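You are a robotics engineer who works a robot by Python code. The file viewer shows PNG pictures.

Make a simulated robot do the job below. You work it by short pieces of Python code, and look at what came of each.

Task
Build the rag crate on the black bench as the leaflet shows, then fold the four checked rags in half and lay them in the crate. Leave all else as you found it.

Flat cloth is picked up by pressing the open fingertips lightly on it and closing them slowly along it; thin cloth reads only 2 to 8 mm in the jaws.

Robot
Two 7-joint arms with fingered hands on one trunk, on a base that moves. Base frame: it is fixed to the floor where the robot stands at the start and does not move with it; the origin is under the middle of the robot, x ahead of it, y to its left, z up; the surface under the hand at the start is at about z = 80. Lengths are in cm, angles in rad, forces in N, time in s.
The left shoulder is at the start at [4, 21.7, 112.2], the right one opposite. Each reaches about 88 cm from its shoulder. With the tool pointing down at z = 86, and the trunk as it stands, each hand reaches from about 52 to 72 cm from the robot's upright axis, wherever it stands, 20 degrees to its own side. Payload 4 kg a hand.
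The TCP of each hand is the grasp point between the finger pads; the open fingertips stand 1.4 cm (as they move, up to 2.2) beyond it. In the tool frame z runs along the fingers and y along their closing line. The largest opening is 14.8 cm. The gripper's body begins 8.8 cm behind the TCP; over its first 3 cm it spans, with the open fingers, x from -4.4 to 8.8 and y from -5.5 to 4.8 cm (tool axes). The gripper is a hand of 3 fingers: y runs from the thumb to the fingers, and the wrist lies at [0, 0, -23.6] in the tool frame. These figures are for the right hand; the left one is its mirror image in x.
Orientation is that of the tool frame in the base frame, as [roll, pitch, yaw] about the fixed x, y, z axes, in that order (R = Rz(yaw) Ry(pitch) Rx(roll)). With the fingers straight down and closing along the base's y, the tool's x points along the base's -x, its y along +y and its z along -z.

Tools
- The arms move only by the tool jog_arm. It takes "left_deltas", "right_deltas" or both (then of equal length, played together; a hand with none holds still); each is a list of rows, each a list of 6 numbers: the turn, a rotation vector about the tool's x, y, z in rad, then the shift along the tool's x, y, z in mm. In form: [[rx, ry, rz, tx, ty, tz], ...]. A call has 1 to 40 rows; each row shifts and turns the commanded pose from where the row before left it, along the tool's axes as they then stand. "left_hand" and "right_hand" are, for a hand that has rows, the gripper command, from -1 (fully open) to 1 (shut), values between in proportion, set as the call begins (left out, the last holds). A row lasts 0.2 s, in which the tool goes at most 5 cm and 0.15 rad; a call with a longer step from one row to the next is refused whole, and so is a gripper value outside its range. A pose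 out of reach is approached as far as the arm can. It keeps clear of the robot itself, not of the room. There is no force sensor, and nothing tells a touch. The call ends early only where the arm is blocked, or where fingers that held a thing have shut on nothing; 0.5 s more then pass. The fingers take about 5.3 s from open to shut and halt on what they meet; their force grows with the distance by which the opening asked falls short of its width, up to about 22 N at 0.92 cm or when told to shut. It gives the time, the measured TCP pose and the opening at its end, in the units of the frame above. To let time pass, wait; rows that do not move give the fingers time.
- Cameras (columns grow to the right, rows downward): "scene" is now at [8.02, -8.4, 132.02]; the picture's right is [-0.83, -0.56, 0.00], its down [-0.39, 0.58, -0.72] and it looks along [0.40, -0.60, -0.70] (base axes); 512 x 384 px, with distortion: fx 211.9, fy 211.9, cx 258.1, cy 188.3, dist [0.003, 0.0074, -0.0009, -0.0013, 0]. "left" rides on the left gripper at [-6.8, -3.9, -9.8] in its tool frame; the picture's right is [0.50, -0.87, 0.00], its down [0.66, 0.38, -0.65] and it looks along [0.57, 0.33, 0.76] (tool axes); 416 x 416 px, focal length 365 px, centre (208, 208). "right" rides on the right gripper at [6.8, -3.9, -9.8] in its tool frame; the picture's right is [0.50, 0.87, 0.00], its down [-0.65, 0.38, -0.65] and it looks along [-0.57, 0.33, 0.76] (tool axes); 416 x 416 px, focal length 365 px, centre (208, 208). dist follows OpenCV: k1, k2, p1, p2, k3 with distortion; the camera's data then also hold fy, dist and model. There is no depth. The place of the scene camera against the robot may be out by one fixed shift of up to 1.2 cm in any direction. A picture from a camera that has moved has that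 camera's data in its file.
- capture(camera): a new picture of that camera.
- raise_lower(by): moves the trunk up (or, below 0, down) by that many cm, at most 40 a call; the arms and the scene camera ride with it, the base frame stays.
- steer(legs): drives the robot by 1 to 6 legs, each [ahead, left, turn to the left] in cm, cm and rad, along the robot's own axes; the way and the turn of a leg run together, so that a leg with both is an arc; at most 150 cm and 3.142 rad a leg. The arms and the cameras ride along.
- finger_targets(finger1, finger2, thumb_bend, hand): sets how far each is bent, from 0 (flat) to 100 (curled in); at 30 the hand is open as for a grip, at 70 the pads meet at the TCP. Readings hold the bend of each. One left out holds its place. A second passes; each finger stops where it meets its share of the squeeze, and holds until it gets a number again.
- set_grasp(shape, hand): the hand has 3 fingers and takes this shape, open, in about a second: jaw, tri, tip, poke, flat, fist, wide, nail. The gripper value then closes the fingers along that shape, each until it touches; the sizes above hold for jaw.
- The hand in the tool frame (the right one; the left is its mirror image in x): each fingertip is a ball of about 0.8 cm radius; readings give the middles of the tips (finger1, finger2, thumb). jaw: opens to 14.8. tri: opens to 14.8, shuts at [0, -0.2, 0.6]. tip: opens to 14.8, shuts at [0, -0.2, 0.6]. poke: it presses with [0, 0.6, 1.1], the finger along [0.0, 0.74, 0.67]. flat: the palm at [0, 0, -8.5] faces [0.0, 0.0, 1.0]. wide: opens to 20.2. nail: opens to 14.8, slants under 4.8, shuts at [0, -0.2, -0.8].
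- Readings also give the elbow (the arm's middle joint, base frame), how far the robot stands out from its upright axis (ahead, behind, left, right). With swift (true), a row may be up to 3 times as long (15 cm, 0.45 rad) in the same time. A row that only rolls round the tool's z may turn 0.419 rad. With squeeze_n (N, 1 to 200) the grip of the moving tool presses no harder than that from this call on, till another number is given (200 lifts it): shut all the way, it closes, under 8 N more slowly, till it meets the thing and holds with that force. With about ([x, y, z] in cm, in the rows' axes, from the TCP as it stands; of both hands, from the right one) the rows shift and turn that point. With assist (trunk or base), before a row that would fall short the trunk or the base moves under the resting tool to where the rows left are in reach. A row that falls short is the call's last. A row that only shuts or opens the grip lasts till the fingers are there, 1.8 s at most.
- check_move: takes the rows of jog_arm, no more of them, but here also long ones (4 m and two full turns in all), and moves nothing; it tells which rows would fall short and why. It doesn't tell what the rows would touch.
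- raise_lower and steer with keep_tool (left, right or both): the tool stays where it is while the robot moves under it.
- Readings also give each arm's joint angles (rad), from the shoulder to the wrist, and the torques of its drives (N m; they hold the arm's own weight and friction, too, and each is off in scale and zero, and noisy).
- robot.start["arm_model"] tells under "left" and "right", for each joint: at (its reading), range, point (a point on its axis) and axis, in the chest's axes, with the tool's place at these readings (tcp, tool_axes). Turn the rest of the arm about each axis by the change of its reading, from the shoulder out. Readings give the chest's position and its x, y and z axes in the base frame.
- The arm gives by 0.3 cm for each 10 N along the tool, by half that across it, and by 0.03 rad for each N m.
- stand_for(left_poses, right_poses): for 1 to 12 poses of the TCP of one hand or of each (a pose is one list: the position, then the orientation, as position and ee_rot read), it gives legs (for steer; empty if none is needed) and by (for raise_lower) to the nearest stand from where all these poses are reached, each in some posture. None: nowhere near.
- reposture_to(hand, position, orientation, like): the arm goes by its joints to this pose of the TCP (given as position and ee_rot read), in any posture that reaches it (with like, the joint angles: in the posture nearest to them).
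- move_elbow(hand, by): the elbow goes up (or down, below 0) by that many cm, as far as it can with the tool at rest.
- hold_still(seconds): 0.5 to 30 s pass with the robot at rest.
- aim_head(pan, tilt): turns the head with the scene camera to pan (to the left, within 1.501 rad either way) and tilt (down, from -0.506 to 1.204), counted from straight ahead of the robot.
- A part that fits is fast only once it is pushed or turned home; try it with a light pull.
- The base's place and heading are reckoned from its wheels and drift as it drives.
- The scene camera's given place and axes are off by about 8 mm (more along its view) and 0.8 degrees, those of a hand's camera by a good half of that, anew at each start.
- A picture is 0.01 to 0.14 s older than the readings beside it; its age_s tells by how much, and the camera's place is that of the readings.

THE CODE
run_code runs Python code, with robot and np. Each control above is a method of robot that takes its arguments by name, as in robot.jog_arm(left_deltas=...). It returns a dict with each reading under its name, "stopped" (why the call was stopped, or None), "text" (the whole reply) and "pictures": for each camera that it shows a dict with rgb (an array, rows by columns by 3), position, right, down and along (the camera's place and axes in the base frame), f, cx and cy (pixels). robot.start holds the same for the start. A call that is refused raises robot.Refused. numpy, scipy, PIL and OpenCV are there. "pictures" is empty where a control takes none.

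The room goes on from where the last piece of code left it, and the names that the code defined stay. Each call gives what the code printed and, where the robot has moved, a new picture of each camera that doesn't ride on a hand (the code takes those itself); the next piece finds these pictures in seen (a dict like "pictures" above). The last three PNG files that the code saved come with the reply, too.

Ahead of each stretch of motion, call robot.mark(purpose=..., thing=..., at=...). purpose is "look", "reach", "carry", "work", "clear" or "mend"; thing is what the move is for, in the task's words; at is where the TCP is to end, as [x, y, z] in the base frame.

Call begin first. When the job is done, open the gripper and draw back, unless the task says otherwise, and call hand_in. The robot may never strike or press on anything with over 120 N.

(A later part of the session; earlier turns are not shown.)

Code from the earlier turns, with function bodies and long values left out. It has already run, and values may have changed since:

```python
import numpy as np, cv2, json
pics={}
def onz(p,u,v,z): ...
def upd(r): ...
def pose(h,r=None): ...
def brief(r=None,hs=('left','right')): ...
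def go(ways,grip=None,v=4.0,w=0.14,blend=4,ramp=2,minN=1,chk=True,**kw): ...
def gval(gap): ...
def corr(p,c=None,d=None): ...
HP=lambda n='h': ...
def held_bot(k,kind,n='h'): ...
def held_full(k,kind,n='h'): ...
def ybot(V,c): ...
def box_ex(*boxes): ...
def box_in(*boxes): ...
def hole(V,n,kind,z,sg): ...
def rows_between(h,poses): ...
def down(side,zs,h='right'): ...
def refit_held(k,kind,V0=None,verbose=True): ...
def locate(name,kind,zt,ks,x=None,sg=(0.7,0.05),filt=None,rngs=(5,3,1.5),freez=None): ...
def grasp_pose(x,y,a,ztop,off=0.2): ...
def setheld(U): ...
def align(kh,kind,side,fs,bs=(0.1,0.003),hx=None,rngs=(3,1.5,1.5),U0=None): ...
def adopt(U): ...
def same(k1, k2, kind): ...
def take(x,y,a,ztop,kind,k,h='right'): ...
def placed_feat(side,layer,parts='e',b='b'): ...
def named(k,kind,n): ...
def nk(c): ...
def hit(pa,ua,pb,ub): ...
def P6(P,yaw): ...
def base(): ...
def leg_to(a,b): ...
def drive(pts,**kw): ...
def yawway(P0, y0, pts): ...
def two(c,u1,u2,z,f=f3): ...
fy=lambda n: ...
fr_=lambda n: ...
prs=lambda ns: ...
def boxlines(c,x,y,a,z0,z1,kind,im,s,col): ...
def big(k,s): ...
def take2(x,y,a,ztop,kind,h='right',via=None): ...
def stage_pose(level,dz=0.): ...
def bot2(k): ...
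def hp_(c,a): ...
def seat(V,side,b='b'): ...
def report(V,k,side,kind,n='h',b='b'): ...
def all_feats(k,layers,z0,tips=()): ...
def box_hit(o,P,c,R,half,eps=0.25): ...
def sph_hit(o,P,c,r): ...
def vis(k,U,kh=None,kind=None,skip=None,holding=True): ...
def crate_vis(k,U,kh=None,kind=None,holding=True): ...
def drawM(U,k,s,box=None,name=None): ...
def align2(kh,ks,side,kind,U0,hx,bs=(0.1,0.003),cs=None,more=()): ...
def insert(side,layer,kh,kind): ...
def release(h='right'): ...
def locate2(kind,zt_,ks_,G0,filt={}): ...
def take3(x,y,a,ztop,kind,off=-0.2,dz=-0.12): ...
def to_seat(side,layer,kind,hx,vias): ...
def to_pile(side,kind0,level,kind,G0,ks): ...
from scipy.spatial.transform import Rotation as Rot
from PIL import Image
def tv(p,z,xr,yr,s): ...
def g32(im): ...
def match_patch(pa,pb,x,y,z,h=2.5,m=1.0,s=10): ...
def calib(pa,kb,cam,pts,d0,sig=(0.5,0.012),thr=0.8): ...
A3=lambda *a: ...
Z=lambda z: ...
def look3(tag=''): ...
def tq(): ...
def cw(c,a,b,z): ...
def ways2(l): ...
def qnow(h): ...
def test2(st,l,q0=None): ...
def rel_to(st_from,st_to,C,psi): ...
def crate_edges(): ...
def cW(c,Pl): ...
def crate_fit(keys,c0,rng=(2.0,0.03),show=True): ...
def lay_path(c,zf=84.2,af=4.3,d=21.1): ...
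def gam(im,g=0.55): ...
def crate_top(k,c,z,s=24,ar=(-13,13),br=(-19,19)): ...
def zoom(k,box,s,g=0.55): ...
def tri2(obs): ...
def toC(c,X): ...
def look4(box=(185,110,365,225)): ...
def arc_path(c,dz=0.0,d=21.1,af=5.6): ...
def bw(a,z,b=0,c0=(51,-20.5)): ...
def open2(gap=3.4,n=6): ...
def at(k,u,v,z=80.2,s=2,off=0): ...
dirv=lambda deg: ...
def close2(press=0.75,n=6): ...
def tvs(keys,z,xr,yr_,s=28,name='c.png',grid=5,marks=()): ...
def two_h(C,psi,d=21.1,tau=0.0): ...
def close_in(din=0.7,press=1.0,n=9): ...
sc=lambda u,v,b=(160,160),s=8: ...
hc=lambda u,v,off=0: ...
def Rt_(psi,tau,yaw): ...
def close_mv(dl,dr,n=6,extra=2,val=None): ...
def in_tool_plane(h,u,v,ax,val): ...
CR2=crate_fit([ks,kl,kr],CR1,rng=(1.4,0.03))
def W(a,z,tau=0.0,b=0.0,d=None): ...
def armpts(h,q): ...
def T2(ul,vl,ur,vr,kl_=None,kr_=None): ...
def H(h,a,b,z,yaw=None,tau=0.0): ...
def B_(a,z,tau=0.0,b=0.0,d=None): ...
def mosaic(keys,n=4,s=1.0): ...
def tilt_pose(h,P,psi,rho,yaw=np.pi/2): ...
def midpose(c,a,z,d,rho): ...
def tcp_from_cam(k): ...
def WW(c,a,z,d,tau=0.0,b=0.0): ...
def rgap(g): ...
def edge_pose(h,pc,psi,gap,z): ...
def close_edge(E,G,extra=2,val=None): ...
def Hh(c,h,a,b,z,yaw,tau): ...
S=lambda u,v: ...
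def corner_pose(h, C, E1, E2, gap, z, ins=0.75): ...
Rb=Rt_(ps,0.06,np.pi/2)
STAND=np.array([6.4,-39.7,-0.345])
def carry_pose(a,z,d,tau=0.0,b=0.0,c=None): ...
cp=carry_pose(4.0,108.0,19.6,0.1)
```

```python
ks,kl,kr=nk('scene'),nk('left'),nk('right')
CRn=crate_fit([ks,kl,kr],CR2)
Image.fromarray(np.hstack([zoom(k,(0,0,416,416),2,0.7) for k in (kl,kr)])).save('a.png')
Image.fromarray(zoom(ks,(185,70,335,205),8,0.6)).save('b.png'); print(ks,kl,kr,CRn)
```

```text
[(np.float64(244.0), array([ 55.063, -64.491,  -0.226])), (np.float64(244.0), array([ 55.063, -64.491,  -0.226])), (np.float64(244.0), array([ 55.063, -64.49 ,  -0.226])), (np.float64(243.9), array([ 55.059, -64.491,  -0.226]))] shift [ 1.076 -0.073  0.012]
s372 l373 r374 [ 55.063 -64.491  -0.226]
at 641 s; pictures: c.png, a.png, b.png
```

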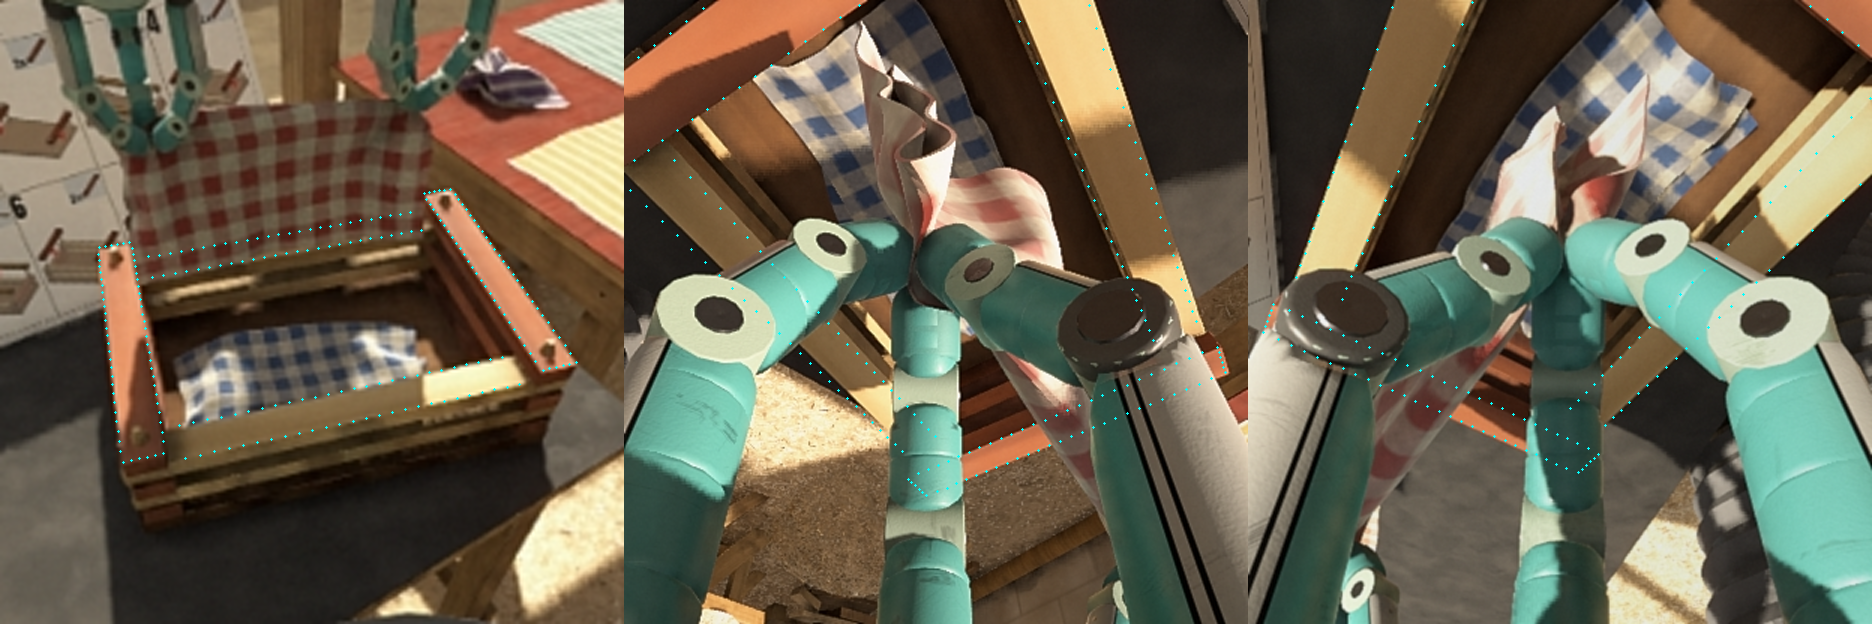

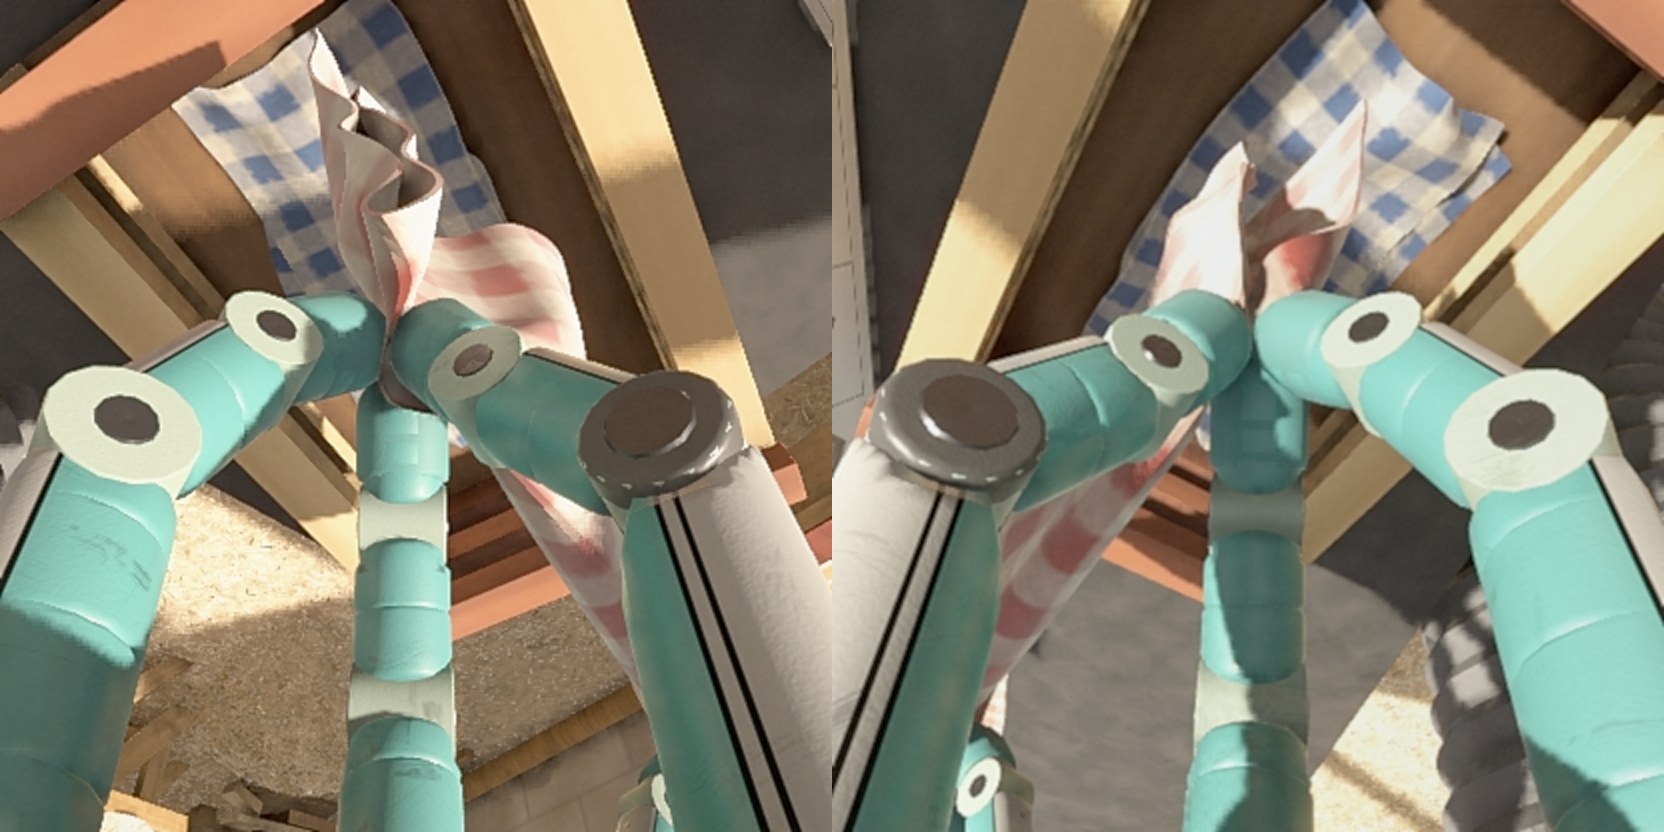

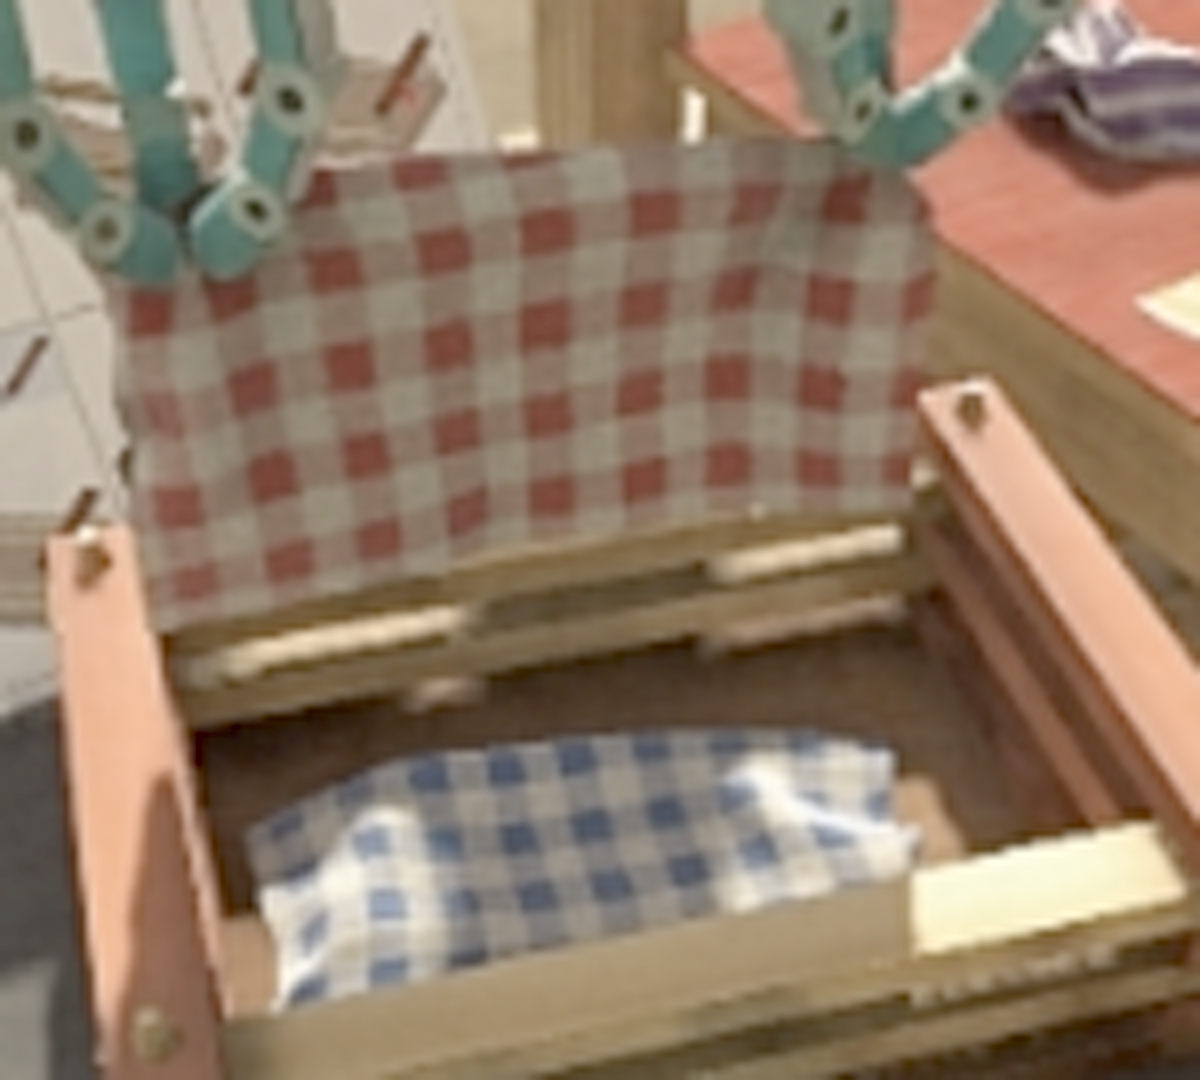

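```python
CR2=CRn.copy(); psi=CR2[2]; DSP=19.6
b0=(185,70)
for nm,obs in dict(nl=[(ks,*sc(150,625,b0)),(kl,*hc(316,30))],nr=[(ks,*sc(908,505,b0)),(kr,*hc(1365,100,832))]).items():
    X,e=tri2(obs); print(nm,toC(CR2,X).round(1),round(e,2))
for h in ('left','right'): print(h,toC(CR2,pose(h)[0]).round(2))
for z in (95,96.5,98):
    print(z,'far right',toC(CR2,at(kr,1243,143,z,off=832)).round(1),'far left',toC(CR2,at(kl,362,88,z)).round(1),'wave',toC(CR2,at(kl,520,225,z)).round(1),toC(CR2,at(kl,570,270,z)).round(1))
print([toC(CR2,onz(corr(pics[ks]),*sc(u,v,b0),95.5)).round(1) for u,v in [(300,595),(440,560),(560,530),(700,505),(800,505)]])
```

```text
nl [ 3.4 15.2 93.7] 0.01
nr [  1.5 -10.1  94.6] 0.03
left [  3.01  11.73 107.99]
right [  2.94  -7.81 107.99]
95 far right [ 4.  -7.2 95. ] far left [ 3.8 13.4 95. ] wave [ 6.1  6.9 95. ] [ 6.9  4.4 95. ]
96.5 far right [ 4.1 -7.7 96.5] far left [ 4.  13.7 96.5] wave [ 6.1  7.7 96.5] [ 6.9  5.3 96.5]
98 far right [ 4.2 -8.1 98. ] far left [ 4.1 14.1 98. ] wave [ 6.1  8.5 98. ] [ 6.8  6.3 98. ]
[array([ 1.3, 10.4, 95.5]), array([ 1.8,  5.8, 95.5]), array([ 2.2,  1.8, 95.5]), array([ 2.3, -3. , 95.5]), array([ 1.4, -6.1, 95.5])]
at 641 s; pictures: none, as the robot has not moved
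```

```python
bb=-0.4
robot.mark(purpose='carry',thing='red checked rag (folded)',at=[float(x) for x in cw(CR2,-4.3,bb,86.0)])
r=go(ways2([W(4.3,102.5,0.15,bb),W(5.0,98.8,0.2,bb),W(7.9,97.2,0.25,bb)]),v=2.0,blend=1.5)
r=go(ways2([W(6.0,95.7,0.28,bb),W(3.0,94.0,0.3,bb)]),v=1.2,blend=1.5)
ks,kl,kr=look4((185,95,335,205)); brief()
```

```text
s375 l376 r377
t 645.3 stopped None base [6.93, -37.94, -0.331] chest [7.35, -38.37, 112.17] out [62.0, 28.0, 32.0, 49.0]
  left [ 60.15 -55.99  93.97] yaw 1.343 z-axis [ 0.287 -0.072 -0.955] gap 0.0 bend [68.0, 67.0, 70.0] 
    tips [[-0.74, 0.78, 0.76], [1.04, 0.68, 0.74], [0.01, -0.62, 0.62]] q [1.799, 0.201, -1.756, 1.58, -2.159, 1.672, 0.986] elbow [52.7, -26.2, 119.9]
  right [ 55.76 -75.04  94.04] yaw 1.344 z-axis [ 0.287 -0.064 -0.956] gap 0.0 bend [68.0, 71.0, 70.0] 
    tips [[0.71, 0.61, 0.79], [-0.34, 0.42, 0.48], [-0.01, -0.78, 0.72]] q [1.475, 0.654, -1.272, 1.717, 1.95, -2.004, -1.573] elbow [26.2, -88.7, 110.2]
at 645 s; pictures: scene, a.png, b.png
```

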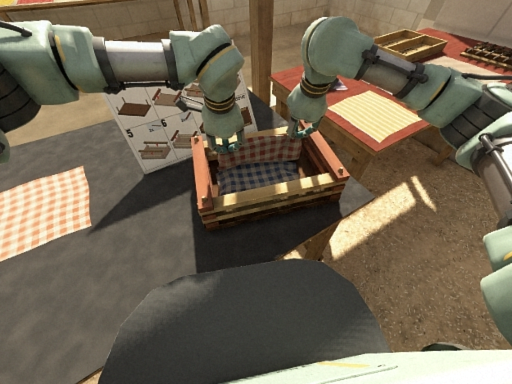

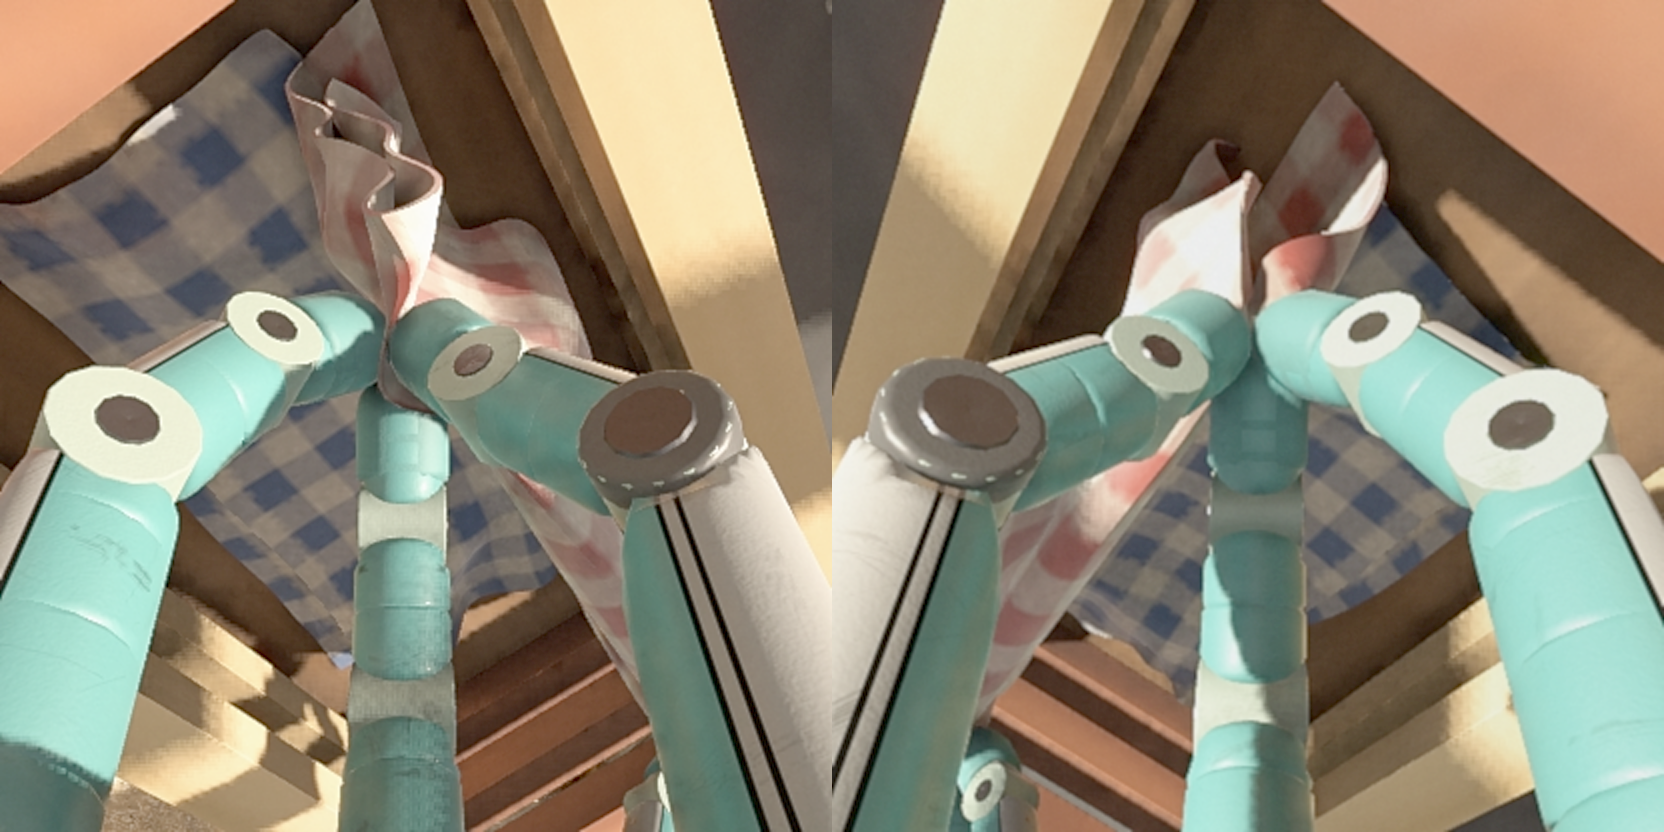

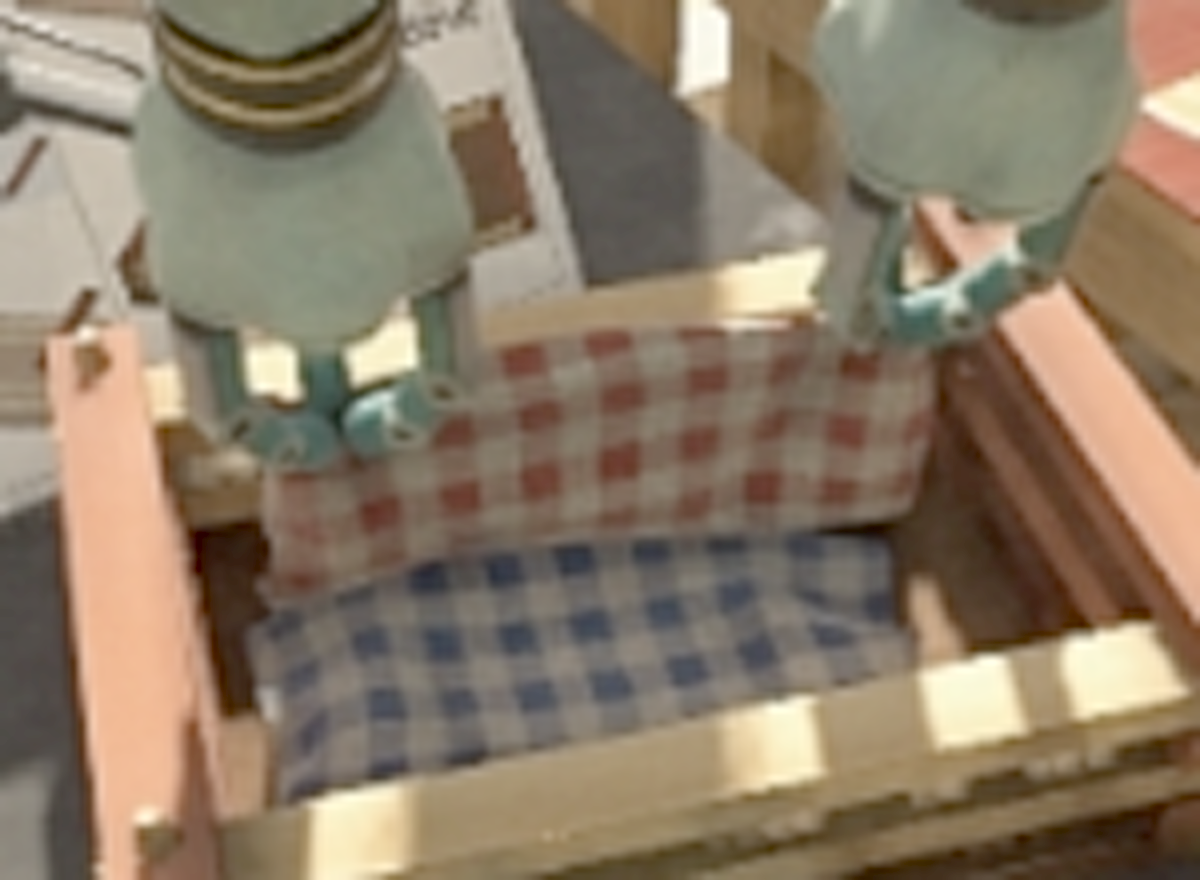

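```python
print(toC(CR2,at(kr,1338,82,82.1,off=832)).round(1),toC(CR2,at(kr,1222,140,82.3,off=832)).round(1),toC(CR2,at(kl,368,0,82.1)).round(1),toC(CR2,at(kl,335,78,83)).round(1),toC(CR2,at(kl,530,225,82.3)).round(1))
r=go(ways2([W(-1.0,90.6,0.28,bb),W(-4.0,87.0,0.22,bb)]),v=1.3,blend=1.5)
ks,kl,kr=look4((185,110,335,215)); brief()
```

```text
[  5.1 -12.8  82.1] [ 7.1 -9.6 82.3] [ 7.7 12.9 82.1] [ 5.8 11.9 83. ] [ 8.8  4.4 82.3]
s378 l379 r380
t 647.6 stopped None base [6.93, -37.94, -0.331] chest [7.31, -38.37, 112.17] out [56.0, 28.0, 32.0, 52.0]
  left [ 53.28 -54.42  86.99] yaw 1.348 z-axis [ 0.219 -0.045 -0.975] gap 0.0 bend [68.0, 67.0, 70.0] 
    tips [[-0.74, 0.78, 0.76], [1.04, 0.68, 0.74], [0.01, -0.62, 0.62]] q [1.686, 0.204, -1.784, 1.785, -2.236, 1.669, 1.206] elbow [53.4, -26.3, 115.8]
  right [ 48.89 -73.59  87.  ] yaw 1.350 z-axis [ 0.22  -0.047 -0.974] gap 0.0 bend [68.0, 71.0, 70.0] 
    tips [[0.71, 0.61, 0.79], [-0.34, 0.42, 0.48], [-0.01, -0.78, 0.72]] q [1.351, 0.759, -1.33, 1.955, 1.888, -1.948, -1.463] elbow [22.6, -90.7, 106.7]
at 648 s; pictures: scene, a.png, b.png
```

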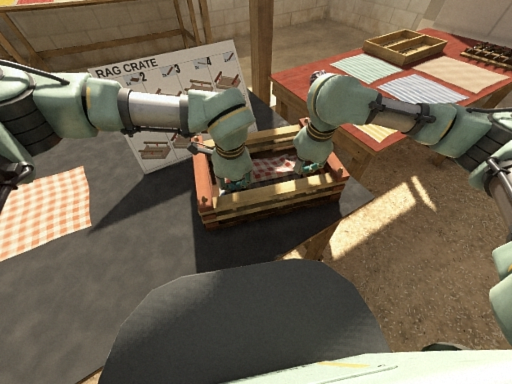

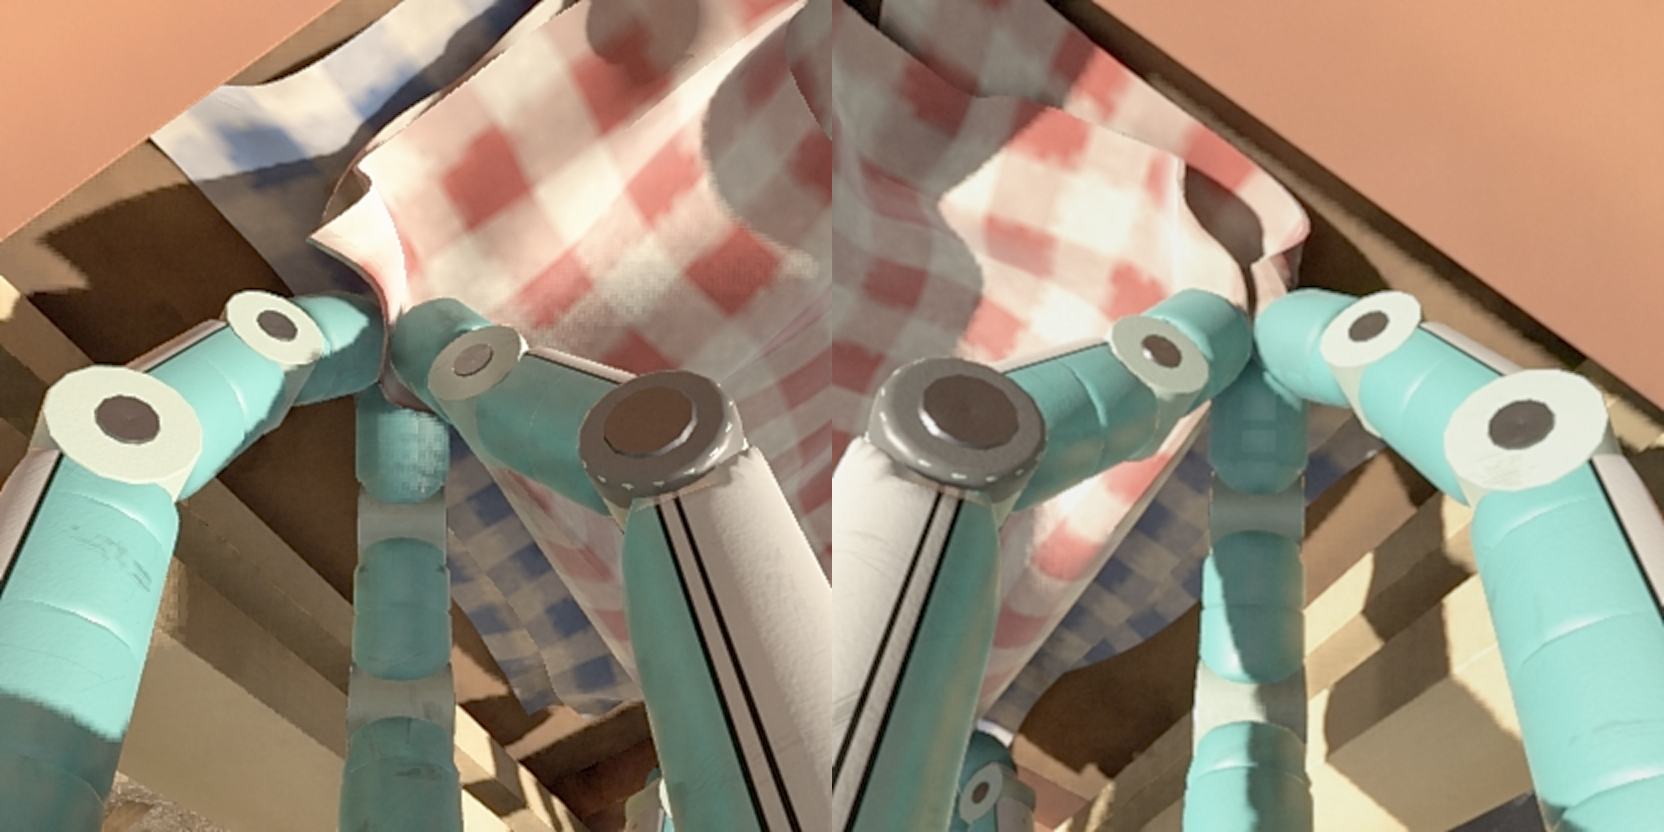

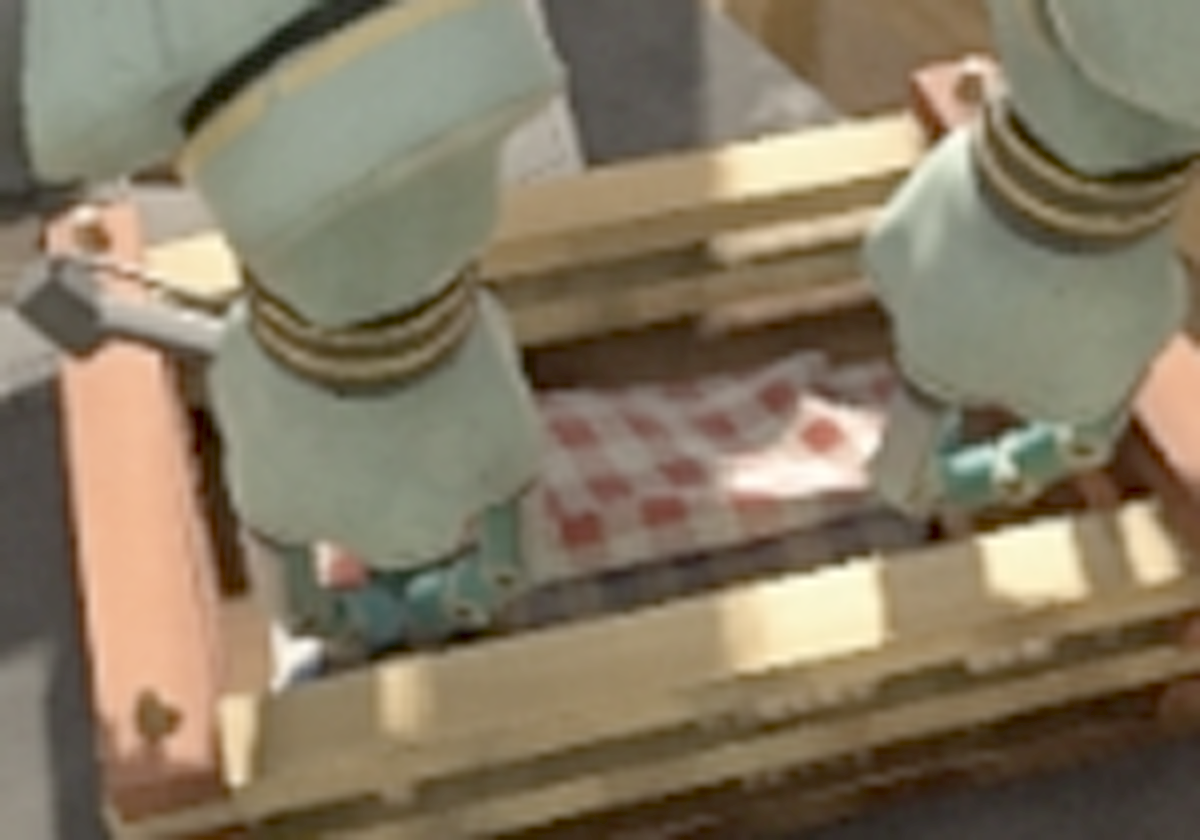

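```python
r=go(ways2([W(-4.7,85.1,0.14,bb)]),v=1.0)
robot.mark(purpose='clear',thing='red checked rag (folded)',at=[float(x) for x in cw(CR2,0,bb,99.0)])
r=upd(robot.jog_arm(left_deltas=[[0]*6]*4,right_deltas=[[0]*6]*4,left_hand=gval(2.2),right_hand=gval(2.2)))
r=go(ways2([W(-4.2,89.0,0.12,bb),W(-1.0,95.0,0.15,bb),W(1.0,100.0,0.2,bb)]),v=2.5,blend=2)
ks,kl,kr=look4((185,110,335,215)); brief()
Image.fromarray(np.hstack([crate_top(k,CR2,83.2,16) for k in (ks,kl,kr)])).save('c.png')
```

```text
s381 l382 r383
t 653.1 stopped None base [6.93, -37.94, -0.331] chest [7.35, -38.36, 112.11] out [62.0, 28.0, 32.0, 49.0]
  left [ 58.18 -55.52  99.98] yaw 1.343 z-axis [ 0.19  -0.049 -0.981] gap 2.24 bend [64.0, 64.0, 64.0] 
    tips [[-1.68, 0.98, 0.61], [1.67, 1.02, 0.58], [-0.05, -1.9, 0.65]] q [1.899, 0.195, -1.698, 1.515, -2.007, 1.799, 0.845] elbow [51.7, -26.1, 123.6]
  right [ 53.76 -74.64 100.  ] yaw 1.350 z-axis [ 0.192 -0.047 -0.98 ] gap 2.17 bend [64.0, 64.0, 64.0] 
    tips [[1.66, 0.93, 0.59], [-1.69, 0.9, 0.59], [0.04, -1.91, 0.57]] q [1.656, 0.641, -1.335, 1.656, 2.243, -2.145, -1.504] elbow [26.5, -88.3, 115.5]
at 653 s; pictures: scene, a.png, b.png, c.png
```

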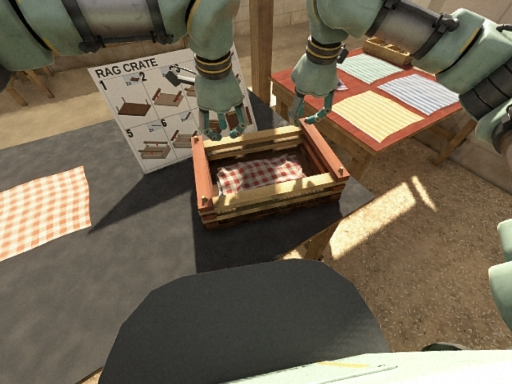

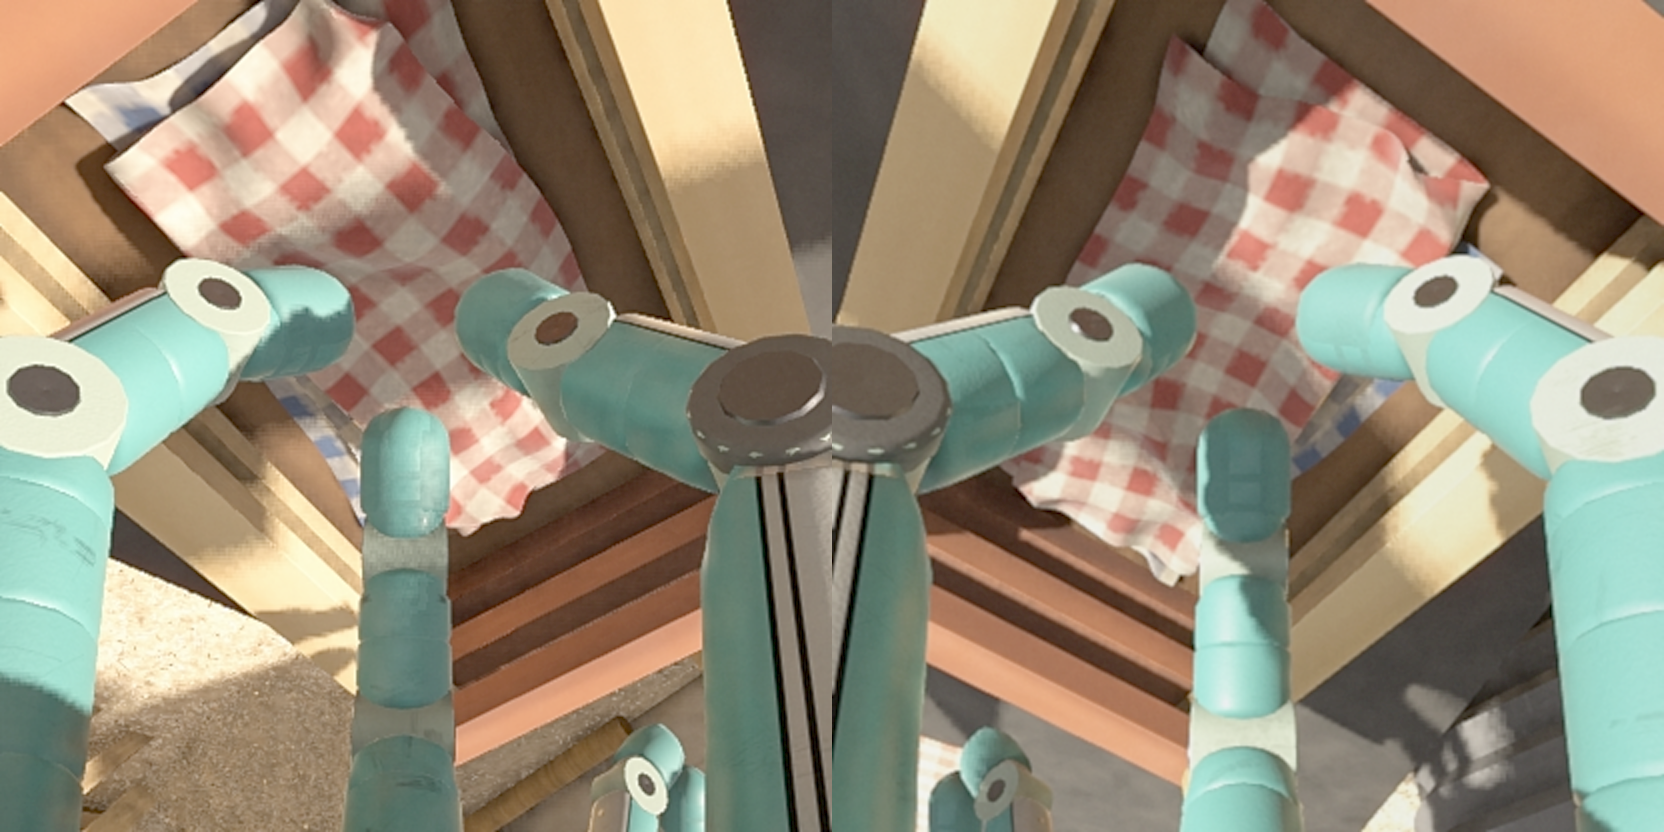

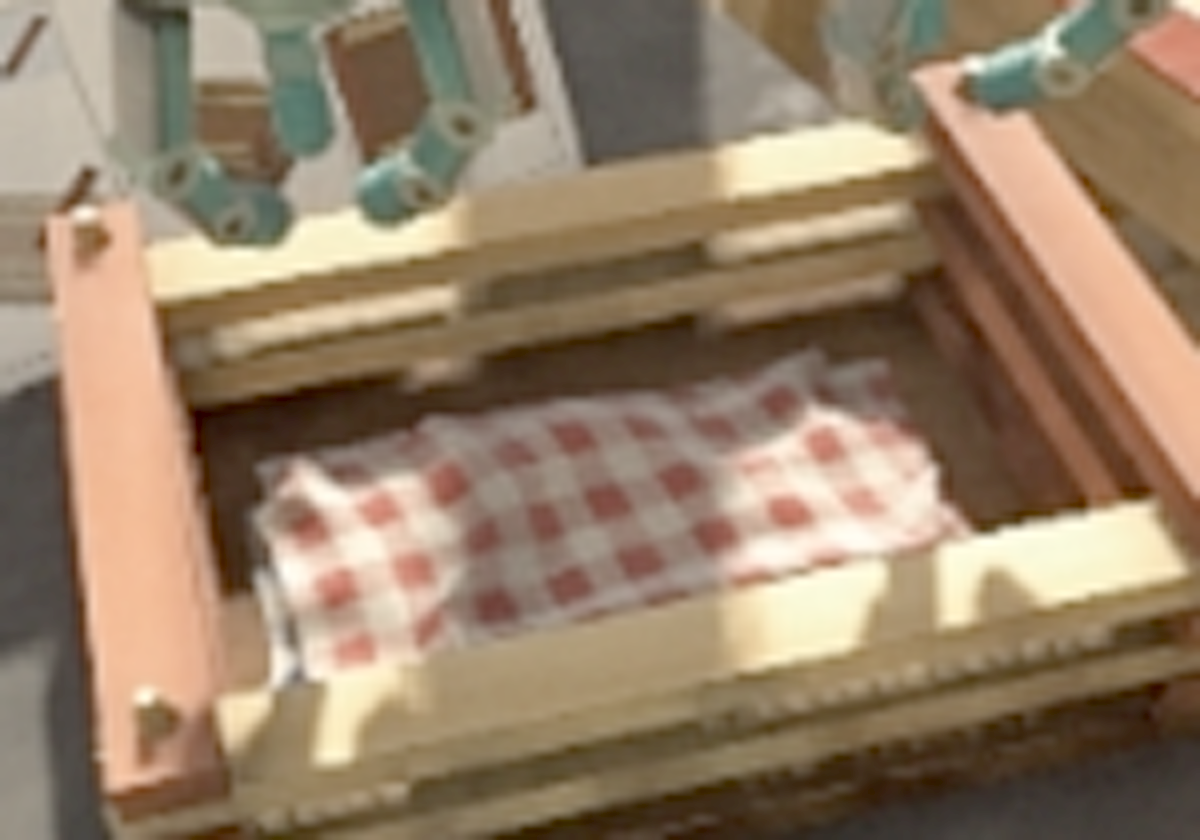

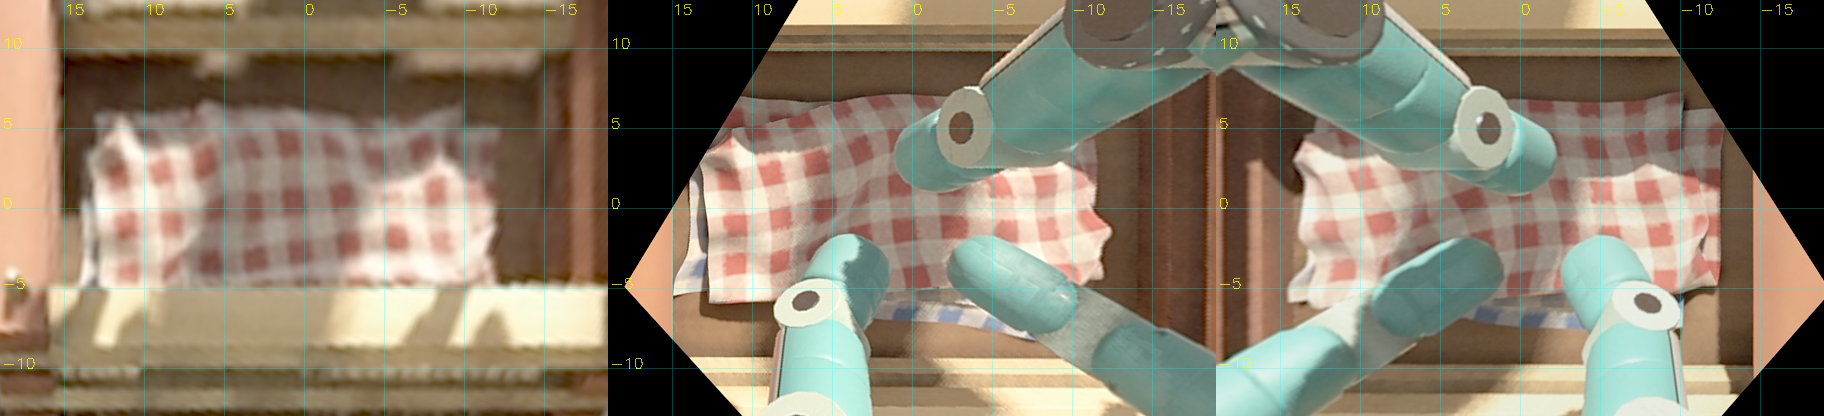

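```python
Image.fromarray(np.hstack([zoom(kl,(20,0,270,170),4,0.55),zoom(kr,(130,0,340,170),4,0.55)])).save('a.png')
Image.fromarray(zoom(ks,(208,148,312,200),16,0.55)).save('b.png')
b0=(185,110)
for nm,obs in dict(top_r=[(ks,*sc(820,350,b0)),(kr,*hc(1178,37,832))],top_l_ridge=[(ks,*sc(298,457,b0)),(kl,*hc(382,22))]).items():
    X,e=tri2(obs); print(nm,toC(CR2,X).round(1),round(e,2))
print('low r',toC(CR2,onz(corr(pics[ks]),*sc(888,360,b0),82.3)).round(1),'low l',toC(CR2,onz(corr(pics[ks]),*sc(258,465,b0),82.3)).round(1),'top l',toC(CR2,onz(corr(pics[ks]),*sc(255,515,b0),83.3)).round(1))
```

```text
top_r [  7.1 -10.2  82.4] 0.16
top_l_ridge [ 4.7 11.5 84.3] 0.06
low r [  5.8 -12.8  82.3] low l [ 6.7 13.  82.3] top l [ 3.2 13.5 83.3]
at 653 s; pictures: a.png, b.png
```

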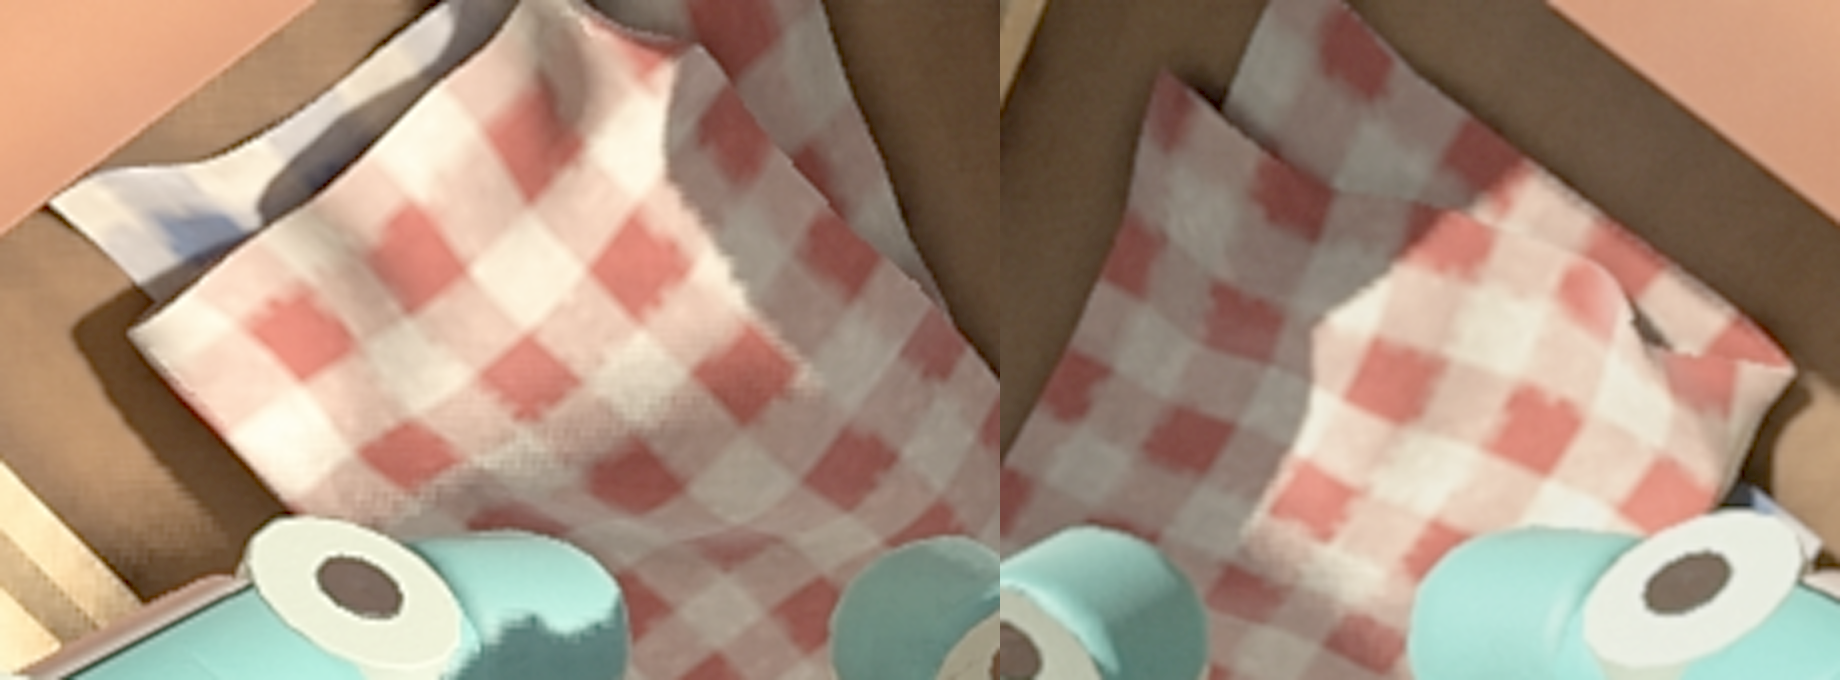

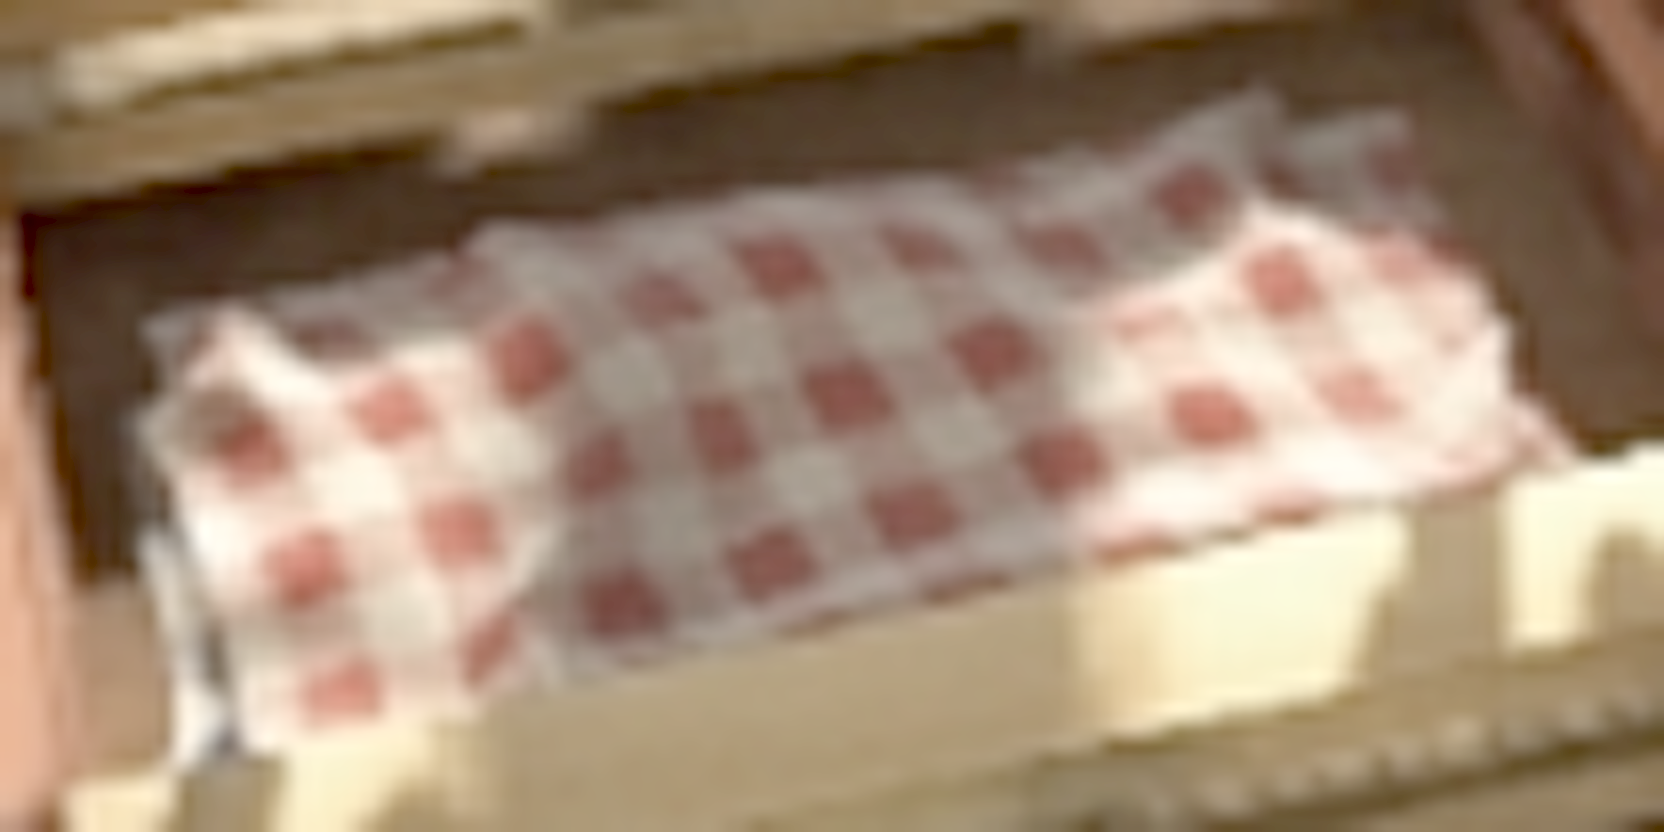

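```python
robot.mark(purpose='reach',thing='orange checked rag',at=[63.5,7.0,86.0])
r=drive([(4.5,-8.5,0.07)])
brief(); ks,kl,kr=look3(); tvs([ks,kl,kr],80.2,(52,96),(-26,18),s=14)
```

```text
[[-6.282 29.068  0.401]]
t 655.9 stopped None base [3.74, -9.43, 0.08] chest [4.55, -9.56, 112.11] out [62.0, 28.0, 32.0, 49.0]
  left [57.99 -4.71 99.98] yaw 1.760 z-axis [ 0.194  0.032 -0.981] gap 2.24 bend [64.0, 64.0, 64.0] 
    tips [[-1.68, 0.98, 0.61], [1.67, 1.02, 0.58], [-0.05, -1.9, 0.65]] q [1.899, 0.195, -1.698, 1.515, -2.007, 1.799, 0.845] elbow [40.2, 19.6, 123.6]
  right [ 61.66 -24.06  99.96] yaw 1.765 z-axis [ 0.196  0.035 -0.98 ] gap 2.17 bend [64.0, 64.0, 64.0] 
    tips [[1.66, 0.93, 0.59], [-1.69, 0.9, 0.59], [0.04, -1.91, 0.57]] q [1.655, 0.642, -1.335, 1.658, 2.241, -2.143, -1.504] elbow [42.2, -47.5, 115.5]
s384 l385 r386
at 656 s; pictures: scene, a.png, b.png, c.png
```

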